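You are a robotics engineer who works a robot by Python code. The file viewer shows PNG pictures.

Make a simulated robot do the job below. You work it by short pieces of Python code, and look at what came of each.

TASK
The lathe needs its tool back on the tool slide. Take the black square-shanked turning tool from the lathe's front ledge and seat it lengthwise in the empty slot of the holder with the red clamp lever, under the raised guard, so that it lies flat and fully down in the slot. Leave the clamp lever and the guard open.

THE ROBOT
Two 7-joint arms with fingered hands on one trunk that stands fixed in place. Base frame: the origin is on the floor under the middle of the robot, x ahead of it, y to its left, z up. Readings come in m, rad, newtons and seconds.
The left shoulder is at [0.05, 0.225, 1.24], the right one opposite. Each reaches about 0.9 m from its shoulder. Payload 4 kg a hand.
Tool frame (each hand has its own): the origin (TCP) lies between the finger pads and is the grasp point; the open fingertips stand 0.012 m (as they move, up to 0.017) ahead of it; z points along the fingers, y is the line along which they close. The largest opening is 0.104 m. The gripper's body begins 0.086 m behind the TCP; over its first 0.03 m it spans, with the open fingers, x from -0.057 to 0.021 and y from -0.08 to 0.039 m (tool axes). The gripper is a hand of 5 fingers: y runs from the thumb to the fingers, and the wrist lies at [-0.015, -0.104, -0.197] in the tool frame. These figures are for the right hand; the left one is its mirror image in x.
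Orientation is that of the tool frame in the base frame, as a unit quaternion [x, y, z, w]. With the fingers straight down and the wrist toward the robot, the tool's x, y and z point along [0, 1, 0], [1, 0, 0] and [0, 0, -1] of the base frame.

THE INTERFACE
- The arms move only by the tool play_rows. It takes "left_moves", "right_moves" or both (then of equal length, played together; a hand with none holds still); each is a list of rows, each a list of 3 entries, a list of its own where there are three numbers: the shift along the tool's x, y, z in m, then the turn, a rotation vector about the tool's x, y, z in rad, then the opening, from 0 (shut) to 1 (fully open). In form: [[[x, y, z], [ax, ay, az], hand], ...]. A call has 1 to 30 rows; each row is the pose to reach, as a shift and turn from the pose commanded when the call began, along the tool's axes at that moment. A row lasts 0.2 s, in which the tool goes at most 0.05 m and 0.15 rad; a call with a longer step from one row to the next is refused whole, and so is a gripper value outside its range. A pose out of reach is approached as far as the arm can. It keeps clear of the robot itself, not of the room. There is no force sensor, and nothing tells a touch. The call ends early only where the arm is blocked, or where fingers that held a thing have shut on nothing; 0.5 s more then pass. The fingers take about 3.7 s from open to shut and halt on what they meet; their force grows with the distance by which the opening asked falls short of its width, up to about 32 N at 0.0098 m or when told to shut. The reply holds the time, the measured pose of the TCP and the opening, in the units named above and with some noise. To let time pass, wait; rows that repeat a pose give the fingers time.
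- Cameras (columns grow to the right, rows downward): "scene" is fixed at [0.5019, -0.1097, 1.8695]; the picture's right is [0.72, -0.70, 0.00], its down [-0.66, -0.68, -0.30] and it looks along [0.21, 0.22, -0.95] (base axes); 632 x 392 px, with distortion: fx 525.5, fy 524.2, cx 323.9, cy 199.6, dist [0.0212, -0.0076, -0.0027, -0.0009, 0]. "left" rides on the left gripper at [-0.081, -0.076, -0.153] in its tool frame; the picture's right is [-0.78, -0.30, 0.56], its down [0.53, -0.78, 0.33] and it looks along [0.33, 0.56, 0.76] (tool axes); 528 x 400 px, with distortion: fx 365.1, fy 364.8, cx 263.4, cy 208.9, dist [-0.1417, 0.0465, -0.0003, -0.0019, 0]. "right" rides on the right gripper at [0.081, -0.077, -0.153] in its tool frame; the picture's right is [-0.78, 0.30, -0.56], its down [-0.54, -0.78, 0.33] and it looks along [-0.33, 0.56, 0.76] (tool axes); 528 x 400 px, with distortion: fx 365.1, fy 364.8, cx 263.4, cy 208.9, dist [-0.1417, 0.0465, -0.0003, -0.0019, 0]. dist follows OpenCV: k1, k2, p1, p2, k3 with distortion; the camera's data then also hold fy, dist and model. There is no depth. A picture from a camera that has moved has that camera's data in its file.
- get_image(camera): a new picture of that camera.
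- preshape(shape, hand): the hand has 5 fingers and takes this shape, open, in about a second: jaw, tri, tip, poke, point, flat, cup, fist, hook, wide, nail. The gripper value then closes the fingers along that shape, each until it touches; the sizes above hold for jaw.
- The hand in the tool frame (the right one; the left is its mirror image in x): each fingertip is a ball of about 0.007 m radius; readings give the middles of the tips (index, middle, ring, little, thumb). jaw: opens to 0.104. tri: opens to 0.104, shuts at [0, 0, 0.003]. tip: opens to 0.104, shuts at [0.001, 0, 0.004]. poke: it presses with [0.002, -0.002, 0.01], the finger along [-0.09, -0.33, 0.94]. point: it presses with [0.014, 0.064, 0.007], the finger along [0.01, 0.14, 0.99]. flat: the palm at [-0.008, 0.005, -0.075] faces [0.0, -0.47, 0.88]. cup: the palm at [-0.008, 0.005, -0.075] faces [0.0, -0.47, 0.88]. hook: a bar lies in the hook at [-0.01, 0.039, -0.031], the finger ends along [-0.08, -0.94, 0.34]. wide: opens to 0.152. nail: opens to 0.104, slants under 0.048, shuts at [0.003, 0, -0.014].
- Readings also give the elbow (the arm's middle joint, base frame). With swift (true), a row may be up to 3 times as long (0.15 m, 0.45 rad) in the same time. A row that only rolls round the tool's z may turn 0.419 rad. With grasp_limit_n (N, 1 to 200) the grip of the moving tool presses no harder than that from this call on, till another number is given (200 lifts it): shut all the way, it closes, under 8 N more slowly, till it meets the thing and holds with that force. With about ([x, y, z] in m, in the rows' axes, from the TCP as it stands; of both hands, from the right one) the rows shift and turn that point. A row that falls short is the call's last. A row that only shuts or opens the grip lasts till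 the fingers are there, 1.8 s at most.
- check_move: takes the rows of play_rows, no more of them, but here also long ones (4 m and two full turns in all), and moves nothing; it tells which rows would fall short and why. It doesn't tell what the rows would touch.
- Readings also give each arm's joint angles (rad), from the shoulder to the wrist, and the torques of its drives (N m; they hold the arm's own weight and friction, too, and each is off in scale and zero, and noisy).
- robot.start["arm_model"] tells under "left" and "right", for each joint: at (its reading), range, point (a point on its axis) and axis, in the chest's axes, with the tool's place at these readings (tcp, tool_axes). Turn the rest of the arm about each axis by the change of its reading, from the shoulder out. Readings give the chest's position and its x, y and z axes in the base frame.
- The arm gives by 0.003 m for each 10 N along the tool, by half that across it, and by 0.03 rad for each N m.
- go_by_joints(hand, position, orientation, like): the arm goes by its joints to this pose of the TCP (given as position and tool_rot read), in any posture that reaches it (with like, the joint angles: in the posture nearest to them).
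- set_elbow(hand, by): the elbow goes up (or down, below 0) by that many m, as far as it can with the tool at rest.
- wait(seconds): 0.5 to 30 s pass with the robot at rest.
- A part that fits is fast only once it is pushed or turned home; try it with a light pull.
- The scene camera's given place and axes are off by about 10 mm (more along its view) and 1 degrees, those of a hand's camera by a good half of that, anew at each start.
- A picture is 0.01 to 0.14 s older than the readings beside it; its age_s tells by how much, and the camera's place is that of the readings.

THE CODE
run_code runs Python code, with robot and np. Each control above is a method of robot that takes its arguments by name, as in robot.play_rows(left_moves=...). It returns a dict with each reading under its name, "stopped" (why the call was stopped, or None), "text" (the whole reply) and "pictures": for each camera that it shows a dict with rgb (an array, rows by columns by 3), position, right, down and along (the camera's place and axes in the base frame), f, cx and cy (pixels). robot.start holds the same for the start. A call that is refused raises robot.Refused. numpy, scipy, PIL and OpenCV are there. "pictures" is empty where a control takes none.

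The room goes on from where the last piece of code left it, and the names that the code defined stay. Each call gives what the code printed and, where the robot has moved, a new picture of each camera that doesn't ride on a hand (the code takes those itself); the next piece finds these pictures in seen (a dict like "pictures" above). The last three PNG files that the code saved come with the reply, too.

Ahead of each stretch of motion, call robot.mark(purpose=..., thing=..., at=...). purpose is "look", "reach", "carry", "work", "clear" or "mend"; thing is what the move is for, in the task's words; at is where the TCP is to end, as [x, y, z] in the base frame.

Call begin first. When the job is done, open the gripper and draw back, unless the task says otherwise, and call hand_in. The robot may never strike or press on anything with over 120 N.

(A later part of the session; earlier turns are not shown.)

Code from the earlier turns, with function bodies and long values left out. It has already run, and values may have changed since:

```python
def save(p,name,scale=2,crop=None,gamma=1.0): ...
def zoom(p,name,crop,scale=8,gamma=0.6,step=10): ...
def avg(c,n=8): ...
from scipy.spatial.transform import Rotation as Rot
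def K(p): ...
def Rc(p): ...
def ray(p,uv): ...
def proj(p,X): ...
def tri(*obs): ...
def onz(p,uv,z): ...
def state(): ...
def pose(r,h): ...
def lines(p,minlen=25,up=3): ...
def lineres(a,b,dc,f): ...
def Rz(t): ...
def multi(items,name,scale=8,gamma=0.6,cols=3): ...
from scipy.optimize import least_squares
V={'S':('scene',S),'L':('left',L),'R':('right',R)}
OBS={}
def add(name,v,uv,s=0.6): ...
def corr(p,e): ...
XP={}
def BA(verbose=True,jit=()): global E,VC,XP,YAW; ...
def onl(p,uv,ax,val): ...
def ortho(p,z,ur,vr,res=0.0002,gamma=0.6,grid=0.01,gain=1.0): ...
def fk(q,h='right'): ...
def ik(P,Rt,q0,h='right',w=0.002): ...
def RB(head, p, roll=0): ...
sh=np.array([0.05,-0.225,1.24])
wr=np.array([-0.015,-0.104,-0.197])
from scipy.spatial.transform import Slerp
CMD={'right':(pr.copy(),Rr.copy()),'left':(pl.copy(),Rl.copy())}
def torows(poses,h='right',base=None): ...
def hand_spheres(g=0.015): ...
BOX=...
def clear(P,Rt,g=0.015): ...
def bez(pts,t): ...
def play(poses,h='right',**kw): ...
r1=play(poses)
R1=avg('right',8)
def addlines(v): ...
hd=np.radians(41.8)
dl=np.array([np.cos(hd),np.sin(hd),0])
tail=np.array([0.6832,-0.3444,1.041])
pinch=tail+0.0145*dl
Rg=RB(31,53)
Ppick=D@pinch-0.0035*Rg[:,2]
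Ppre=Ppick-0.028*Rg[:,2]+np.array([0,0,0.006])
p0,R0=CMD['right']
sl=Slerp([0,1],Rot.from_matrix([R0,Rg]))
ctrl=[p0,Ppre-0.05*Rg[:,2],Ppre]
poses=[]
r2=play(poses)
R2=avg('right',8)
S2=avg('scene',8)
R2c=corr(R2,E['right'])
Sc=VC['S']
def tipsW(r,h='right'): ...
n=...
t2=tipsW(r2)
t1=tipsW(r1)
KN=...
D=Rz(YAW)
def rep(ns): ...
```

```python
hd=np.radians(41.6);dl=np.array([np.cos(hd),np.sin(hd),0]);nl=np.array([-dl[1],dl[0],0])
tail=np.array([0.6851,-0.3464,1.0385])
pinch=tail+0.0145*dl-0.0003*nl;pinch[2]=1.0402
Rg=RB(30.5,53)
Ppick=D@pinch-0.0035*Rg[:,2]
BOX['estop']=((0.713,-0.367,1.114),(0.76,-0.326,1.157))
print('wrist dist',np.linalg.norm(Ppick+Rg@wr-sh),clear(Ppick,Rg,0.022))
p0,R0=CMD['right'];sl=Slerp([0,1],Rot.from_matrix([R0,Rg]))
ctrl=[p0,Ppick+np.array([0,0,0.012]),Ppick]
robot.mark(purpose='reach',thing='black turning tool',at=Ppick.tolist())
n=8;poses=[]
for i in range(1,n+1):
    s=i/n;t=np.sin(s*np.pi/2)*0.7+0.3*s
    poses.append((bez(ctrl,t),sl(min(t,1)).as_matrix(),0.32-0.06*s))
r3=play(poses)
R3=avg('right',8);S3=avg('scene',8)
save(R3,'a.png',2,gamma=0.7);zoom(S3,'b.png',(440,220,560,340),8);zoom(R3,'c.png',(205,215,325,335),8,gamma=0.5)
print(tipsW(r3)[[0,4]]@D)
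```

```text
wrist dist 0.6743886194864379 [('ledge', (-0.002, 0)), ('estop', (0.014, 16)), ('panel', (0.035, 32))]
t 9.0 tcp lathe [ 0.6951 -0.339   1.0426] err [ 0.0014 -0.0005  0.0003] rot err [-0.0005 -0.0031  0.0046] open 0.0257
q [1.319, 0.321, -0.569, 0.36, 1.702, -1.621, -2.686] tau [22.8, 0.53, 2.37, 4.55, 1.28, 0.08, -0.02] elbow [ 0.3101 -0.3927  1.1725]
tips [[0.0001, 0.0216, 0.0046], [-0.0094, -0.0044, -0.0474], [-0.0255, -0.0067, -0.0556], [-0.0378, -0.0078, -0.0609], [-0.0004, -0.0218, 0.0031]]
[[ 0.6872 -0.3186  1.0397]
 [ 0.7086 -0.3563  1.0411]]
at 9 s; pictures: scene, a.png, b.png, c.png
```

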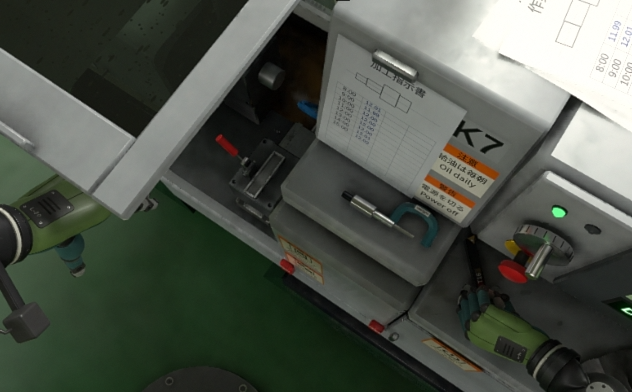

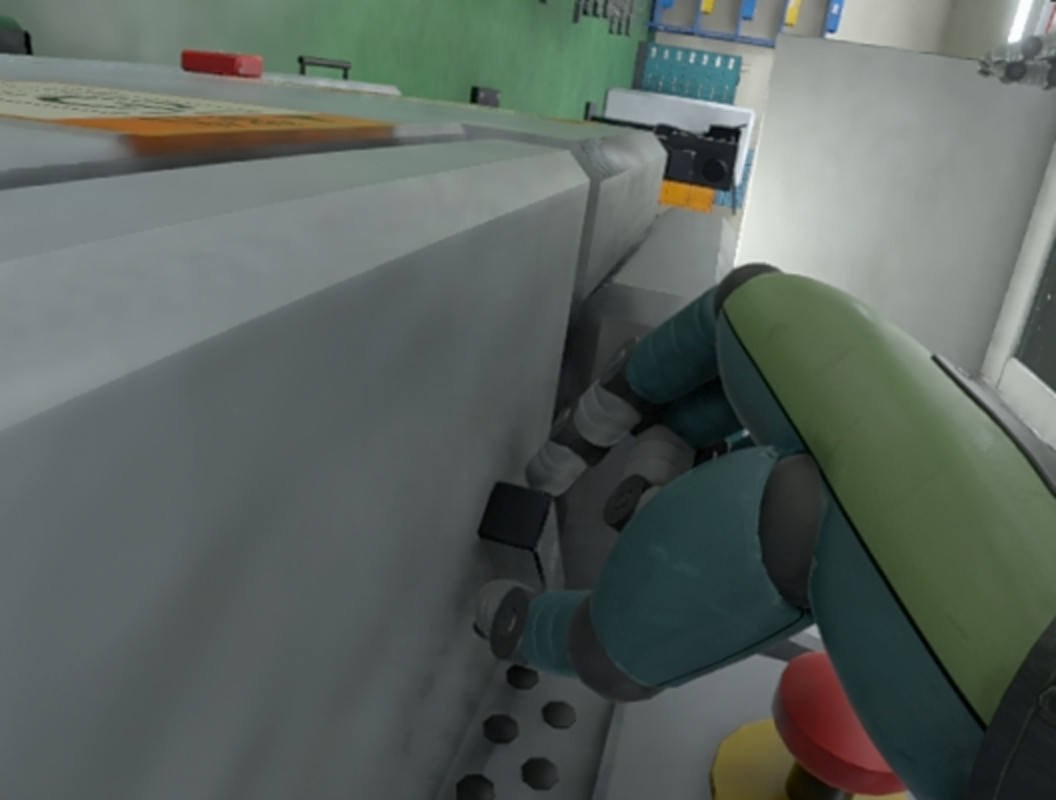

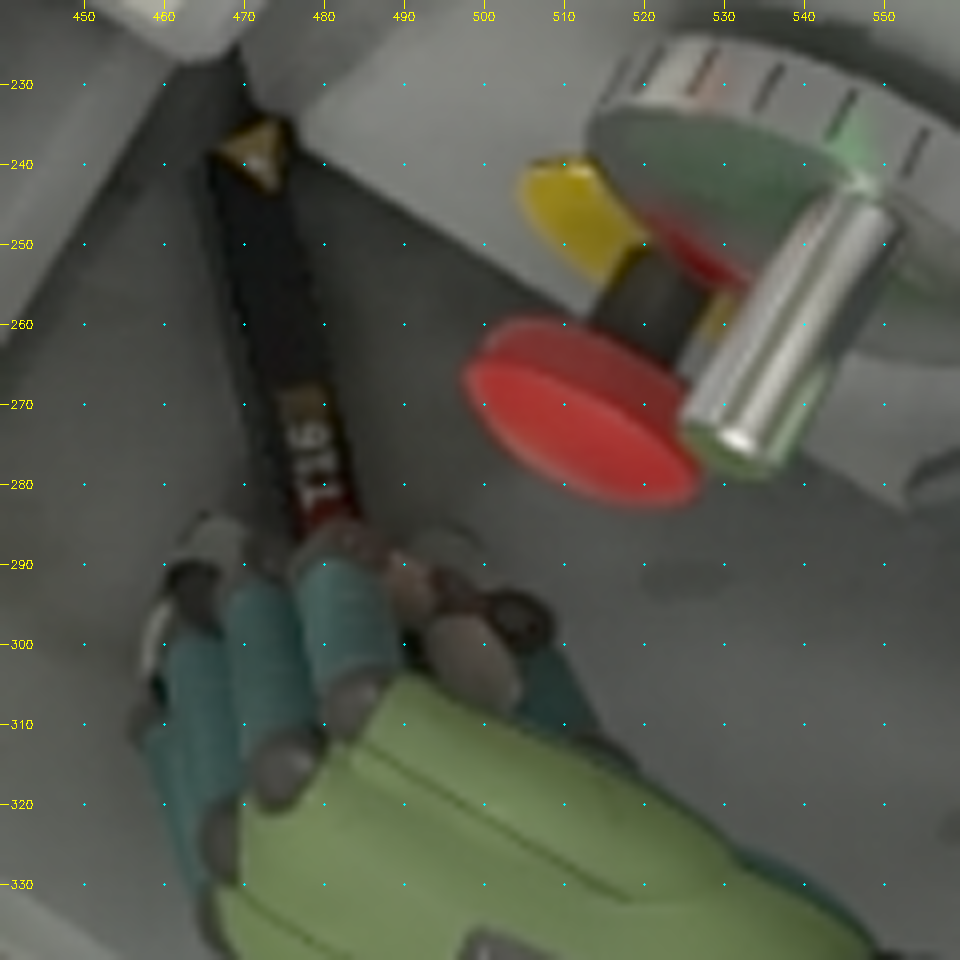

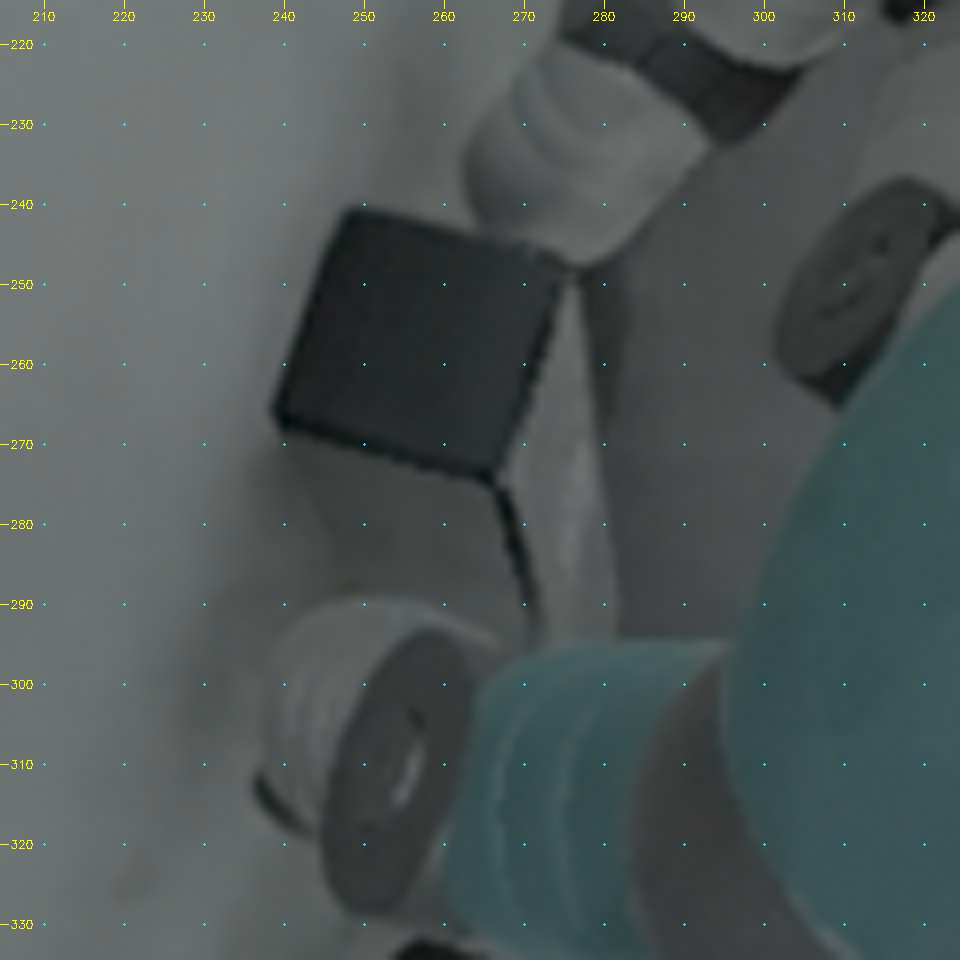

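```python
p0,R0=CMD['right']
r4=play([(p0,R0,0.0)],grasp_limit_n=200)
R4=avg('right',8);S4=avg('scene',8)
zoom(S4,'b.png',(440,220,560,340),8);zoom(R4,'c.png',(205,205,335,335),8,gamma=0.5)
print(tipsW(r4)[[0,4]]@D)
```

```text
t 10.5 tcp lathe [ 0.6949 -0.3388  1.0425] err [ 0.0012 -0.0004  0.0002] rot err [-0.0005 -0.0031  0.0046] open 0.0078
q [1.319, 0.321, -0.569, 0.36, 1.702, -1.623, -2.686] tau [22.59, 0.51, 2.53, 4.66, 1.42, 0.2, -0.07] elbow [ 0.3101 -0.3927  1.1725]
tips [[0.0015, 0.0121, 0.0037], [-0.0084, -0.0032, -0.0528], [-0.0244, -0.0071, -0.0609], [-0.0353, -0.0078, -0.0669], [0.0012, -0.012, 0.0021]]
[[ 0.6905 -0.3274  1.0391]
 [ 0.7019 -0.3486  1.0403]]
at 11 s; pictures: scene, b.png, c.png
```

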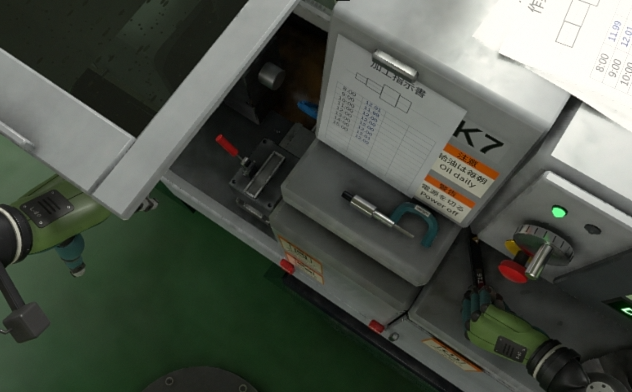

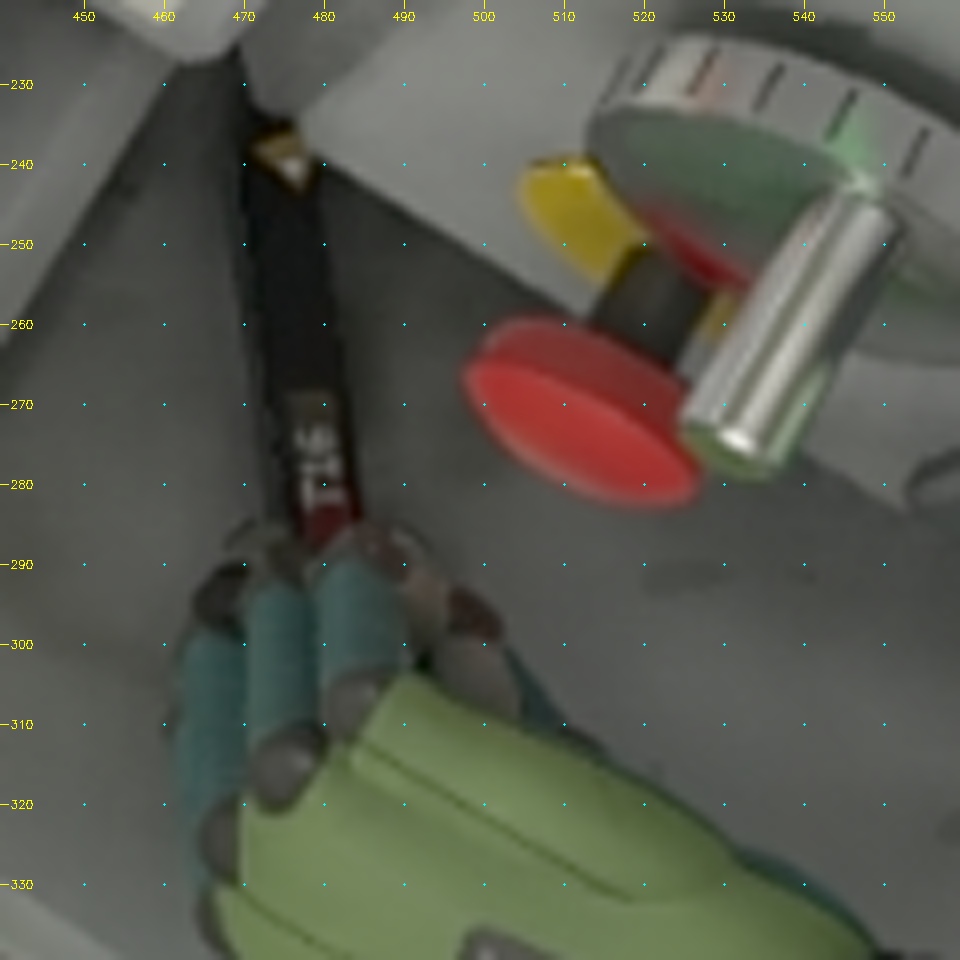

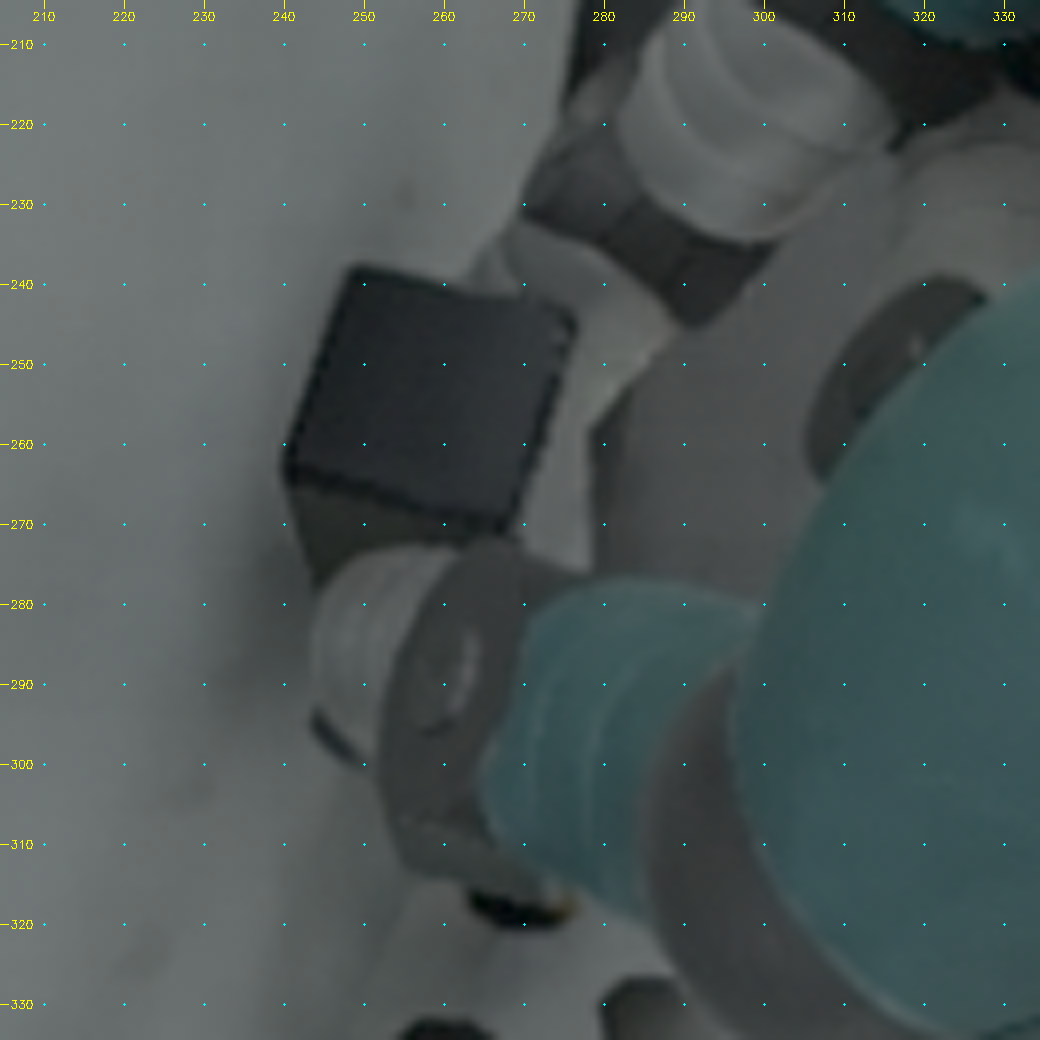

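```python
p0,R0=CMD['right']
robot.mark(purpose='carry',thing='black turning tool',at=(D@[0.68,0.14,0.808]).tolist())
ctrl=[p0,p0+D@[-0.014,-0.005,0.004],p0+D@[-0.04,-0.005,0.024]]
n=7;poses=[]
for i in range(1,n+1):
    s=i/n;t=0.3*s+0.7*(3*s*s-2*s**3)
    poses.append((bez(ctrl,t),Rz(np.radians(-5*t))@R0,0.0))
r5=play(poses)
R5=avg('right',8);S5=avg('scene',8)
save(R5,'a.png',2,gamma=0.7);zoom(S5,'b.png',(430,230,550,350),8);zoom(R5,'c.png',(205,205,335,345),8,gamma=0.5)
```

```text
t 12.3 tcp lathe [ 0.6544 -0.3432  1.0662] err [ 0.0007  0.0002 -0.0001] rot err [0.0026 0.0063 0.0013] open 0.0079
q [1.098, 0.522, -0.538, 0.939, 1.772, -1.513, -2.339] tau [21.66, 2.68, 5.13, 4.33, 1.65, 0.58, -0.13] elbow [ 0.2519 -0.4505  1.1135]
tips [[0.0013, 0.0134, 0.0044], [-0.0079, -0.0024, -0.0579], [-0.0251, -0.0053, -0.0664], [-0.0369, -0.005, -0.0709], [0.0012, -0.012, 0.0021]]
at 12 s; pictures: scene, a.png, b.png, c.png
```

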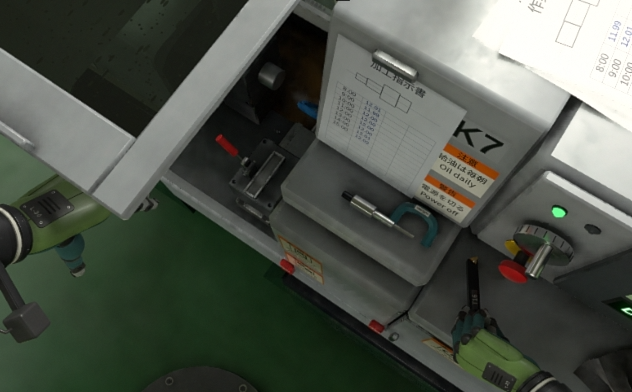

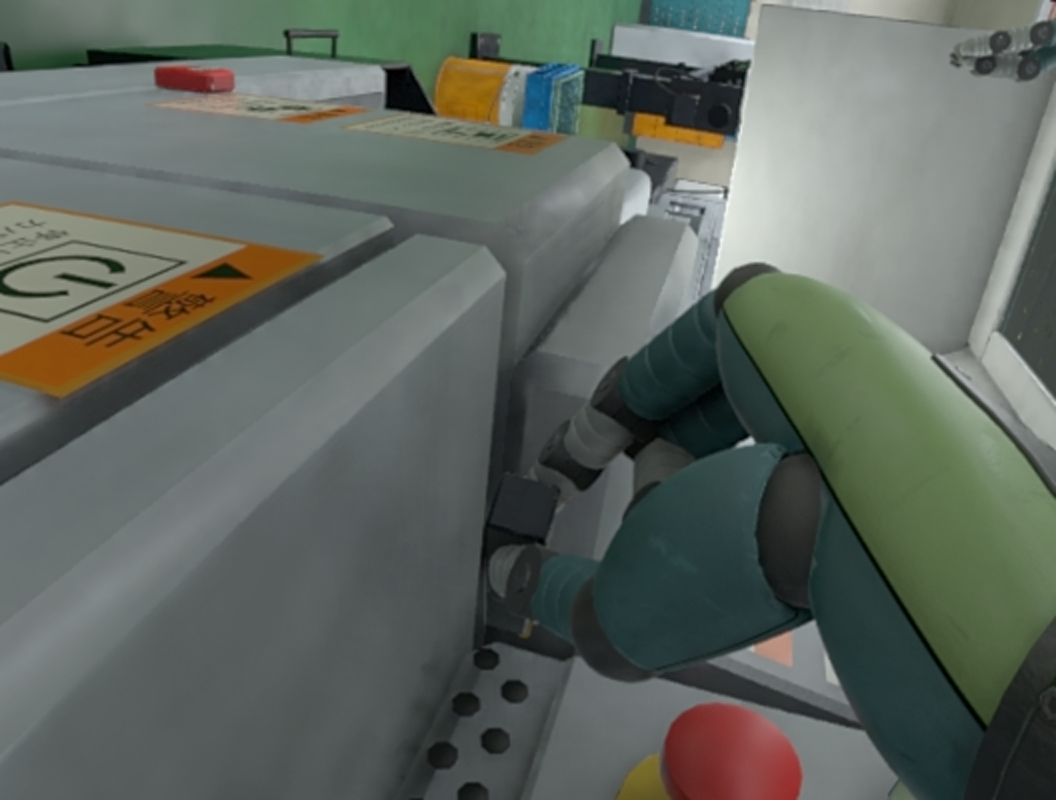

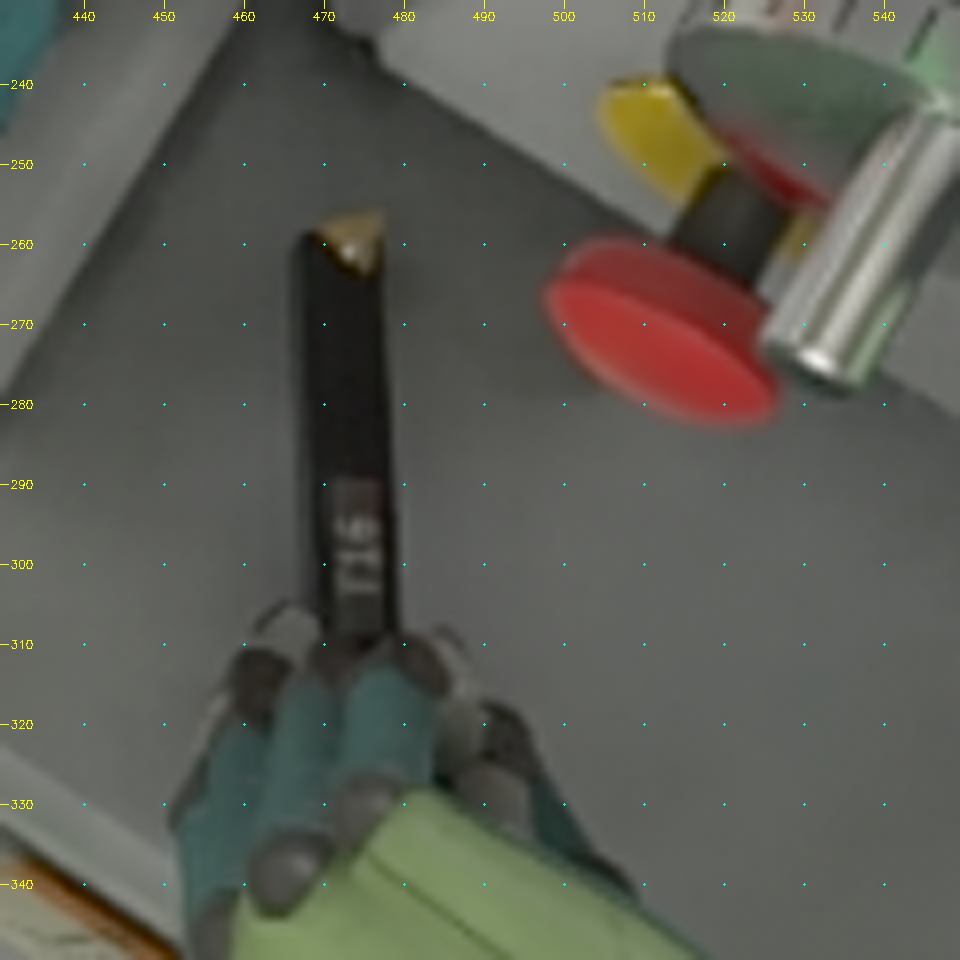

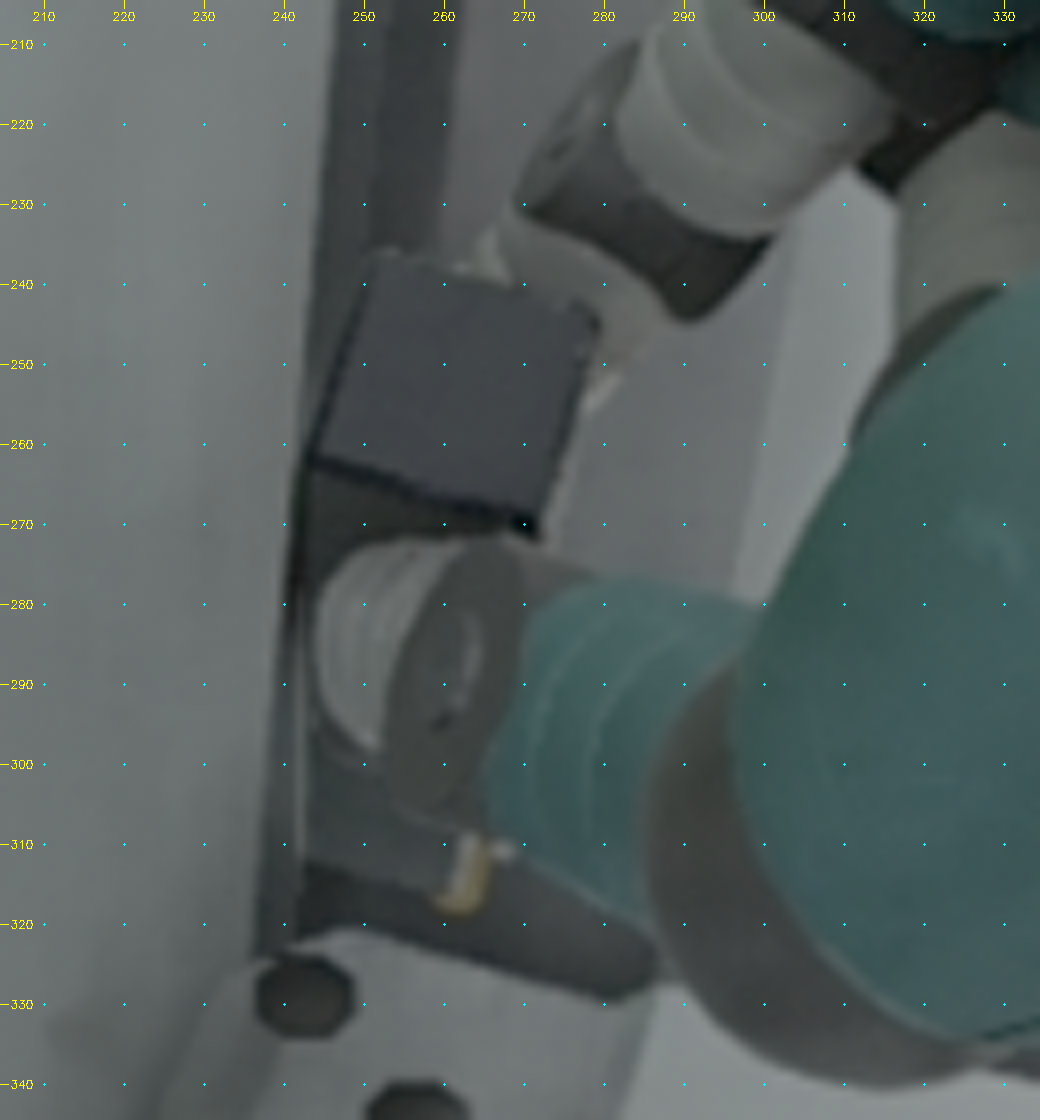

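```python
import time
def toolpts(w=0.0076,L=0.0995):
    return {'tbl':(0,w,-w),'ttl':(0,w,w),'ttr':(0,-w,w),'tbr':(0,-w,-w),'hbl':(L,w,-w),'htl':(L,w,w),'htr':(L,-w,w),'hbr':(L,-w,-w)}
TP=toolpts()
T0R=Rz(YAW+np.radians(41.6));T0p=D@np.array([0.6851,-0.3464,1.0386])
TP['insert']=tuple(T0R.T@(XP['insert']-T0p));TP['label']=tuple(T0R.T@(XP['label 1']-T0p));print(np.array(TP['insert']),np.array(TP['label']))
def fittool(obs,p0,R0):
    def f(x):
        Rm=Rot.from_rotvec(x[3:]).as_matrix()@R0
        return np.concatenate([(proj(c,p0+x[:3]+Rm@np.array(TP[n]))[0]-uv)/s for c,n,uv,s in obs])
    s=least_squares(f,np.zeros(6),x_scale=0.01)
    p=p0+s.x[:3];Rm=Rot.from_rotvec(s.x[3:]).as_matrix()@R0
    print('tail',p@D,'head',(p+0.0995*Rm[:,0])@D,'yaw,pitch(down),roll',Rot.from_matrix(D.T@Rm).as_euler('ZYX',degrees=True),'res',s.fun.round(1))
    return p,Rm
Sc=VC['S'];R5c=corr(R5,E['right'])
tp5,tR5=fittool([(R5c,'tbl',(251.5,235),1),(R5c,'ttl',(280.3,243.3),1),(R5c,'ttr',(271.3,271),1),(R5c,'tbr',(242.5,262.3),1),(R5c,'hbr',(242.5,312.3),1),(Sc,'insert',(473.8,259.8),0.5),(Sc,'label',(474.3,299),0.5)],T0p,T0R)
hp,hR=pose(r5,'right');print('tips in tool',(tipsW(r5)[[0,4]]-tp5)@tR5)
time.sleep(1.0)
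g=robot.get_image(camera='right');print(g['text'],g['taken'])
R5b=avg('right',8)
multi([(R5,(230,225,300,335)),(R5b,(230,225,300,335))],'a.png',8,gamma=0.5,cols=2)
```

```text
[ 0.0964 -0.0016  0.0092] [0.0338 0.0002 0.0085]
tail [ 0.641  -0.3483  1.0641] head [ 0.7268 -0.2989  1.054 ] yaw,pitch(down),roll [29.9599  5.8461  0.1358] res [ 0.1  0.6 -0.3  0.6  0.4 -0.3 -0.2 -0.5 -0.   0.   0.  -0.4 -0.4  0.6]
tips in tool [[ 0.018   0.0109  0.0002]
 [ 0.0141 -0.0143  0.0013]]
taken
at 12 s; pictures: a.png
```

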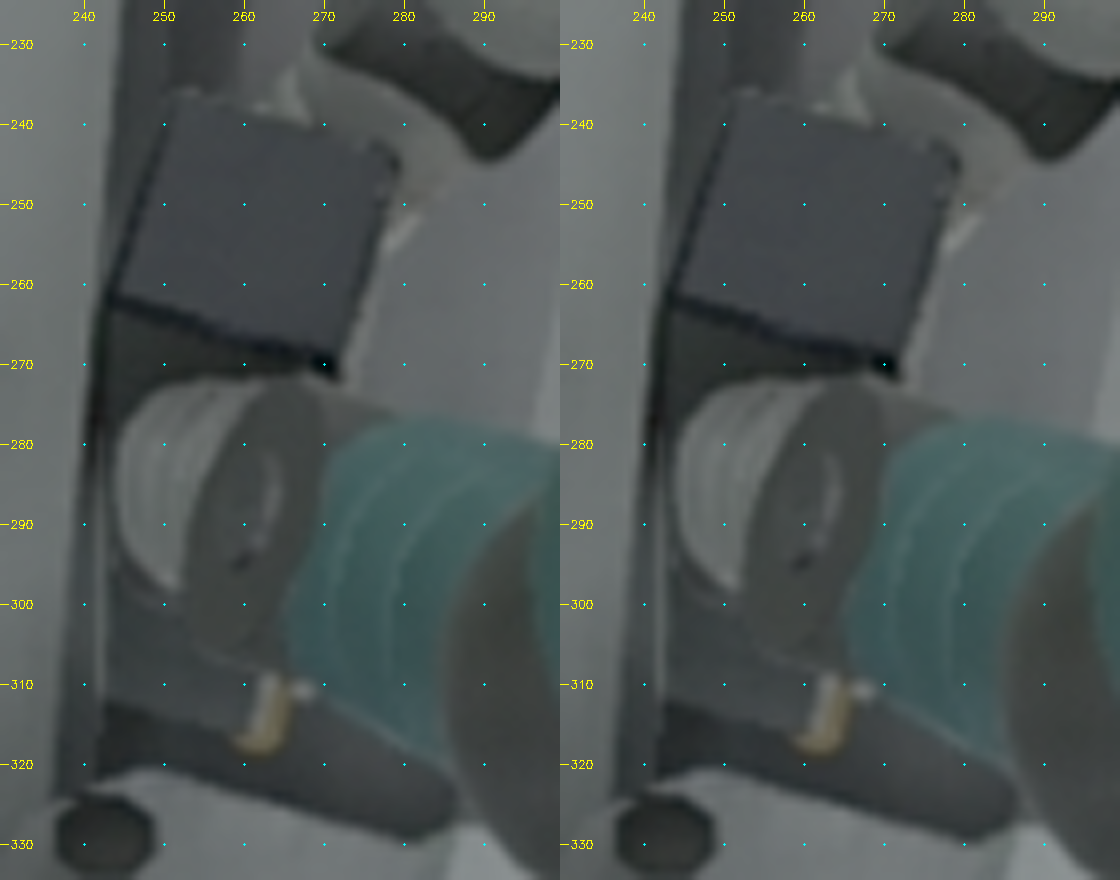

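```python
BOX['lefthand']=((0.33,0.07,1.23),(0.53,0.18,1.5));BOX['leftcam']=((0.33,0.0,1.37),(0.39,0.07,1.45))
inh_p=hR.T@(tp5-hp);inh_R=hR.T@tR5
def toolclear(P,Rt):
    W=np.array([P+Rt@(inh_p+inh_R[:,0]*s) for s in np.linspace(0.005,0.095,7)])@D;out={}
    for k,(a,b) in BOX.items():
        out[k]=round(float((np.linalg.norm(np.maximum(np.maximum(np.array(a)-W,W-np.array(b)),0),axis=1)-0.011).min()),3)
    return sorted(out.items(),key=lambda t:t[1])[0]
p0,R0=CMD['right'];Rp=RB(-4.5,53);sl=Slerp([0,1],Rot.from_matrix([R0,Rp]))
Pv=D@[0.575,0.135,0.885]
ctrl=[p0,D@[0.50,-0.33,1.12],D@[0.40,-0.18,1.08],D@[0.42,0.12,0.95],Pv]
n=30;poses=[];q=np.array(r5['right_joint angles'])
for i in range(1,n+1):
    s=i/n;t=0.2*s+0.8*(3*s*s-2*s**3);tr=1-(1-t)**2
    poses.append((bez(ctrl,t),sl(tr).as_matrix(),0.0))
    P,Rt,_=poses[-1];q,e=ik(P,Rt,q)
    if i%2==0: print(i,P@D,q.round(2),clear(P,Rt)[:2],toolclear(P,Rt))
print(max(np.linalg.norm(a[0]-b[0]) for a,b in zip(poses[:-1],poses[1:])))
print(robot.check_move(right_moves=torows(poses))['text'])
print(robot.check_move(right_moves=torows(poses[1::2]+[(D@[0.66,0.14,0.84],Rp,0),(D@[0.683,0.14,0.806],Rp,0)]))['text'])
```

```text
2 [ 0.6394 -0.3417  1.071 ] [ 1.04  0.57 -0.52  1.08  1.78 -1.48 -2.26] [('ledge', (0.026, 0)), ('step', (0.06, 1))] ('ledge', 0.018)
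4 [ 0.6149 -0.3364  1.078 ] [ 0.96  0.64 -0.49  1.27  1.78 -1.42 -2.14] [('ledge', (0.033, 0)), ('step', (0.064, 0))] ('ledge', 0.025)
6 [ 0.5834 -0.3244  1.0843] [ 0.86  0.72 -0.46  1.48  1.77 -1.33 -2.  ] [('ledge', (0.044, 0)), ('headbox', (0.065, 0))] ('step', 0.022)
8 [ 0.5486 -0.3025  1.0871] [ 0.76  0.79 -0.43  1.71  1.72 -1.23 -1.83] [('ledge', (0.063, 32)), ('headbox', (0.068, 0))] ('step', 0.014)
10 [ 0.5146 -0.2686  1.0841] [ 0.67  0.83 -0.43  1.93  1.61 -1.12 -1.63] [('headbox', (0.085, 32)), ('ledge', (0.087, 32))] ('headbox', 0.029)
12 [ 0.4852 -0.222   1.0737] [ 0.6   0.82 -0.47  2.12  1.4  -1.05 -1.39] [('headbox', (0.103, 32)), ('ledge', (0.111, 32))] ('headbox', 0.031)
14 [ 0.4637 -0.1646  1.0559] [ 0.56  0.71 -0.55  2.26  1.1  -1.06 -1.15] [('headbox', (0.12, 32)), ('ledge', (0.146, 32))] ('headbox', 0.041)
16 [ 0.4526 -0.1005  1.0317] [ 0.52  0.53 -0.69  2.31  0.76 -1.13 -0.98] [('headbox', (0.131, 32)), ('lefthand', (0.171, 20))] ('headbox', 0.051)
18 [ 0.453  -0.0357  1.0033] [ 0.48  0.34 -0.83  2.25  0.48 -1.17 -0.91] [('headbox', (0.131, 32)), ('lefthand', (0.15, 20))] ('headbox', 0.05)
20 [0.4644 0.0234 0.9736] [ 0.45  0.19 -0.94  2.12  0.28 -1.14 -0.87] [('headbox', (0.12, 32)), ('lefthand', (0.143, 35))] ('headbox', 0.04)
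22 [0.4848 0.0713 0.9457] [ 0.44  0.06 -1.    1.94  0.17 -1.06 -0.85] [('headbox', (0.107, 32)), ('lefthand', (0.13, 35))] ('headbox', 0.054)
24 [0.5108 0.1048 0.9218] [ 0.46 -0.03 -1.02  1.76  0.12 -0.97 -0.85] [('headbox', (0.101, 32)), ('lefthand', (0.137, 35))] ('headbox', 0.08)
26 [0.5378 0.1242 0.9035] [ 0.49 -0.09 -1.02  1.6   0.12 -0.88 -0.85] [('headbox', (0.098, 31)), ('step', (0.146, 16))] ('post', 0.079)
28 [0.5609 0.1327 0.8913] [ 0.53 -0.13 -1.01  1.48  0.13 -0.81 -0.86] [('headbox', (0.091, 31)), ('post', (0.125, 0))] ('post', 0.052)
30 [0.575 0.135 0.885] [ 0.55 -0.14 -1.01  1.41  0.15 -0.77 -0.87] [('headbox', (0.087, 31)), ('post', (0.109, 0))] ('post', 0.037)
0.035552678724440054
every row is in reach
right fingertips at the last pose, as now bent (base frame): [[0.539, 0.256, 0.883], [0.497, 0.236, 0.927], [0.501, 0.234, 0.945], [0.504, 0.234, 0.958], [0.54, 0.231, 0.884]]
every row is in reach
right fingertips at the last pose, as now bent (base frame): [[0.644, 0.282, 0.804], [0.602, 0.262, 0.848], [0.606, 0.26, 0.866], [0.609, 0.26, 0.879], [0.645, 0.257, 0.805]]
at 12 s; pictures: scene
```

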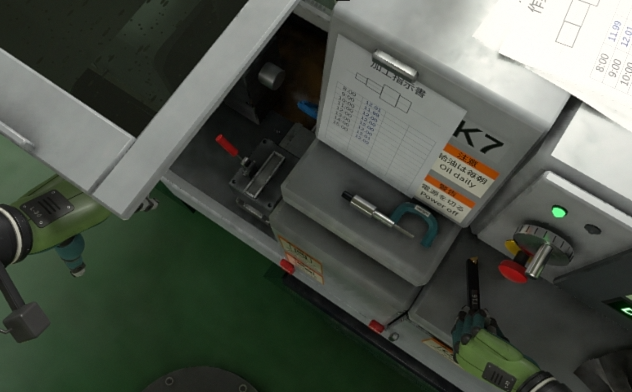

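```python
ctrl=[p0,D@[0.49,-0.375,1.12],D@[0.40,-0.19,1.08],D@[0.43,0.12,0.95],Pv]
poses=[]
for i in range(1,n+1):
    s=i/n;t=0.2*s+0.8*(3*s*s-2*s**3);tr=1-(1-t)**2.5
    poses.append((bez(ctrl,t),sl(tr).as_matrix(),0.0))
print([toolclear(P,Rt) for P,Rt,g in poses[:14]],min(clear(P,Rt)[0][1][0] for P,Rt,g in poses))
robot.mark(purpose='carry',thing='black turning tool',at=(D@[0.683,0.14,0.806]).tolist())
r6=play(poses)
R6=avg('right',8);S6=avg('scene',8);L6=avg('left',8)
save(R6,'a.png',2,gamma=0.7);save(S6,'b.png',2,gamma=0.7);save(L6,'c.png',2,gamma=0.7)
```

```text
[('ledge', 0.015), ('ledge', 0.018), ('ledge', 0.021), ('ledge', 0.025), ('ledge', 0.028), ('ledge', 0.031), ('ledge', 0.033), ('step', 0.033), ('ledge', 0.033), ('headbox', 0.031), ('headbox', 0.03), ('headbox', 0.033), ('headbox', 0.037), ('headbox', 0.042)] 0.024
t 18.8 tcp lathe [0.5744 0.1349 0.8868] err [-0.0006 -0.0001  0.0018] rot err [0.0065 0.0004 0.0062] open 0.0085
q [0.744, -0.051, -1.248, 1.415, 0.18, -0.731, -0.559] tau [16.02, -8.12, 5.63, 5.88, -0.25, 1.39, -0.13] elbow [ 0.251  -0.241   0.9883]
tips [[0.0013, 0.0134, 0.0044], [-0.0069, -0.0022, -0.0588], [-0.0249, -0.0039, -0.0647], [-0.0369, -0.005, -0.0709], [0.0019, -0.0108, 0.0018]]
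at 19 s; pictures: scene, a.png, b.png, c.png
```

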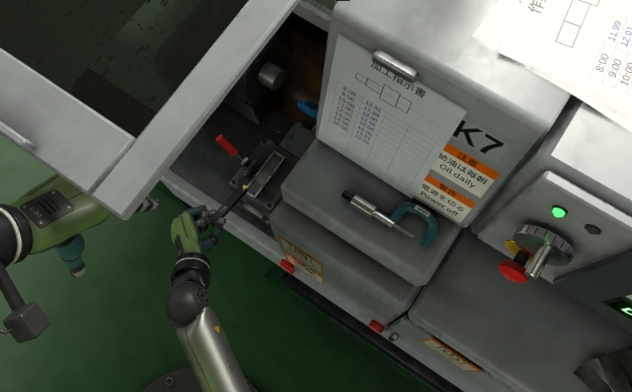

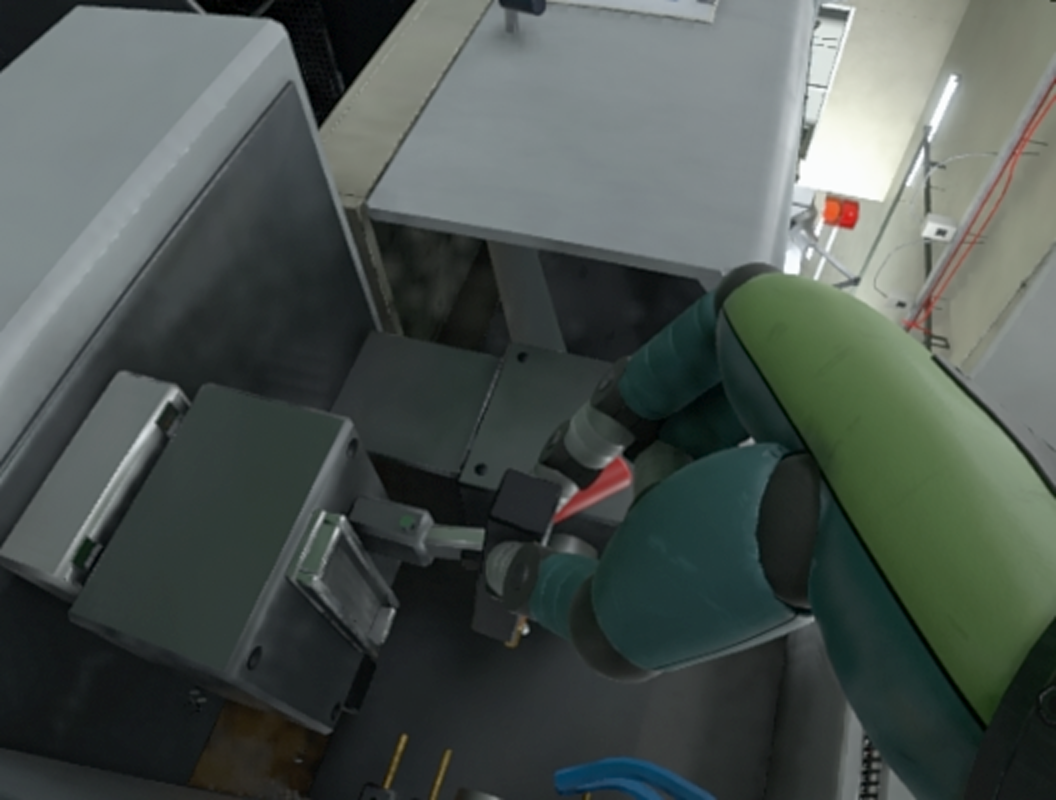

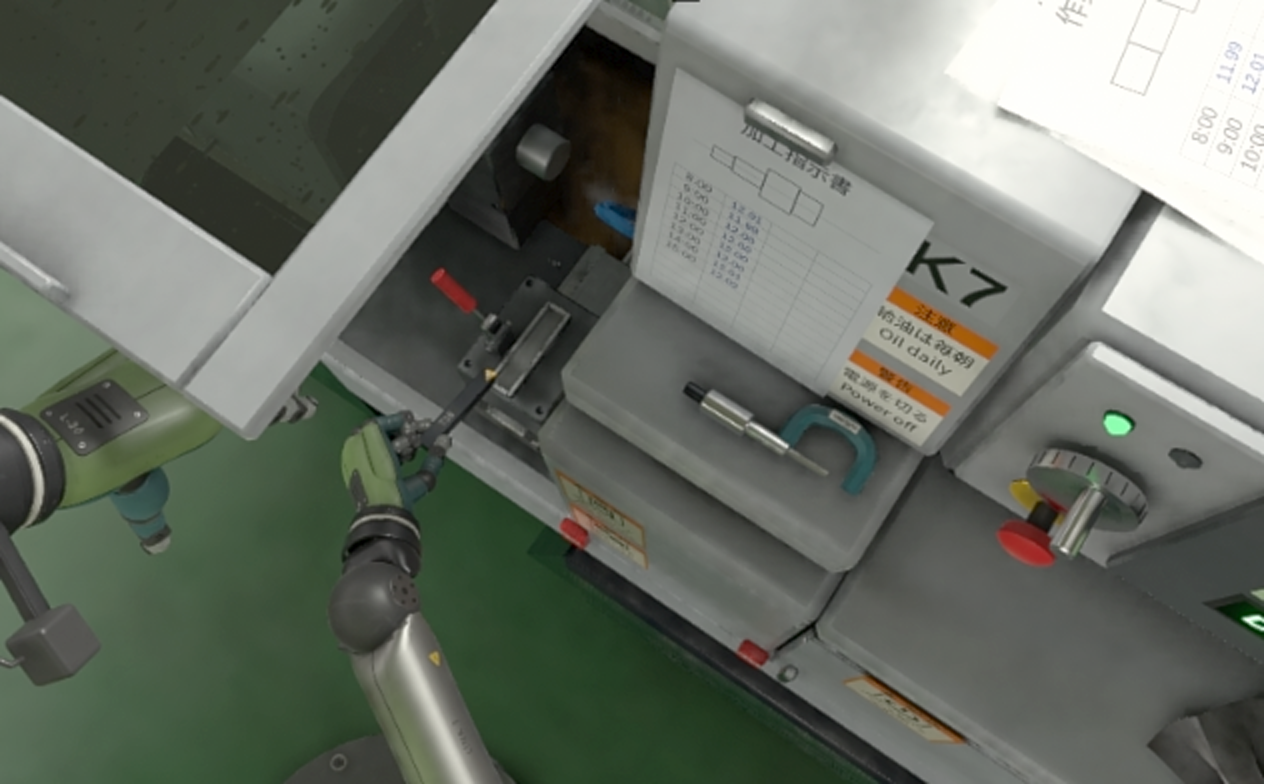

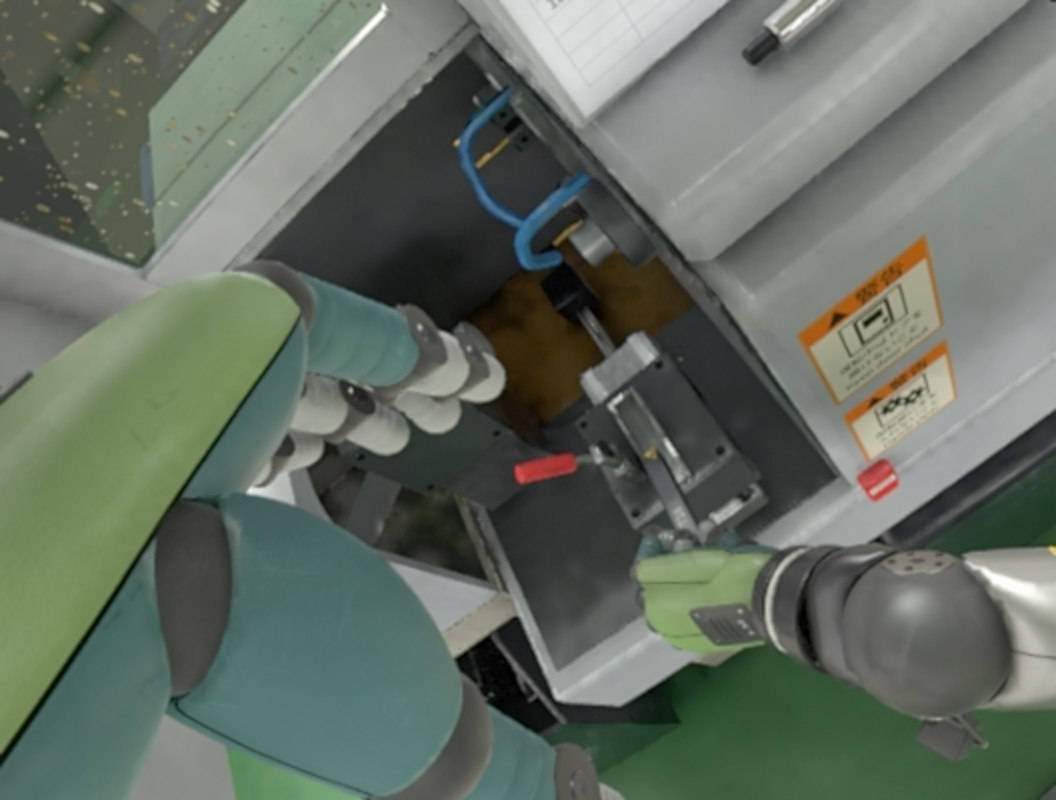

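```python
R6c=corr(R6,E['right'])
for n in ['hole near-left','hole near-right','hole far-right','rim near-left','rim near-right','rim far-left','rim far-right']: print(n,proj(R6c,XP[n]))
zoom(R6,'a.png',(110,205,230,375),7,gamma=0.5)
multi([(R6,(135,245,210,335)),(R6,(222,228,297,332))],'b.png',9,gamma=0.5,cols=2)
multi([(S6,(195,165,270,240)),(L6,(295,210,370,285))],'c.png',9,gamma=0.5,cols=2)
```

```text
hole near-left [[178.126  227.3857]]
hole near-right [[129.848  332.8524]]
hole far-right [[169.5622 358.6039]]
rim near-left [[171.6059 261.1655]]
rim near-right [[156.2912 295.4313]]
rim far-left [[199.1582 304.1197]]
rim far-right [[188.8618 330.7387]]
at 19 s; pictures: a.png, b.png, c.png
```

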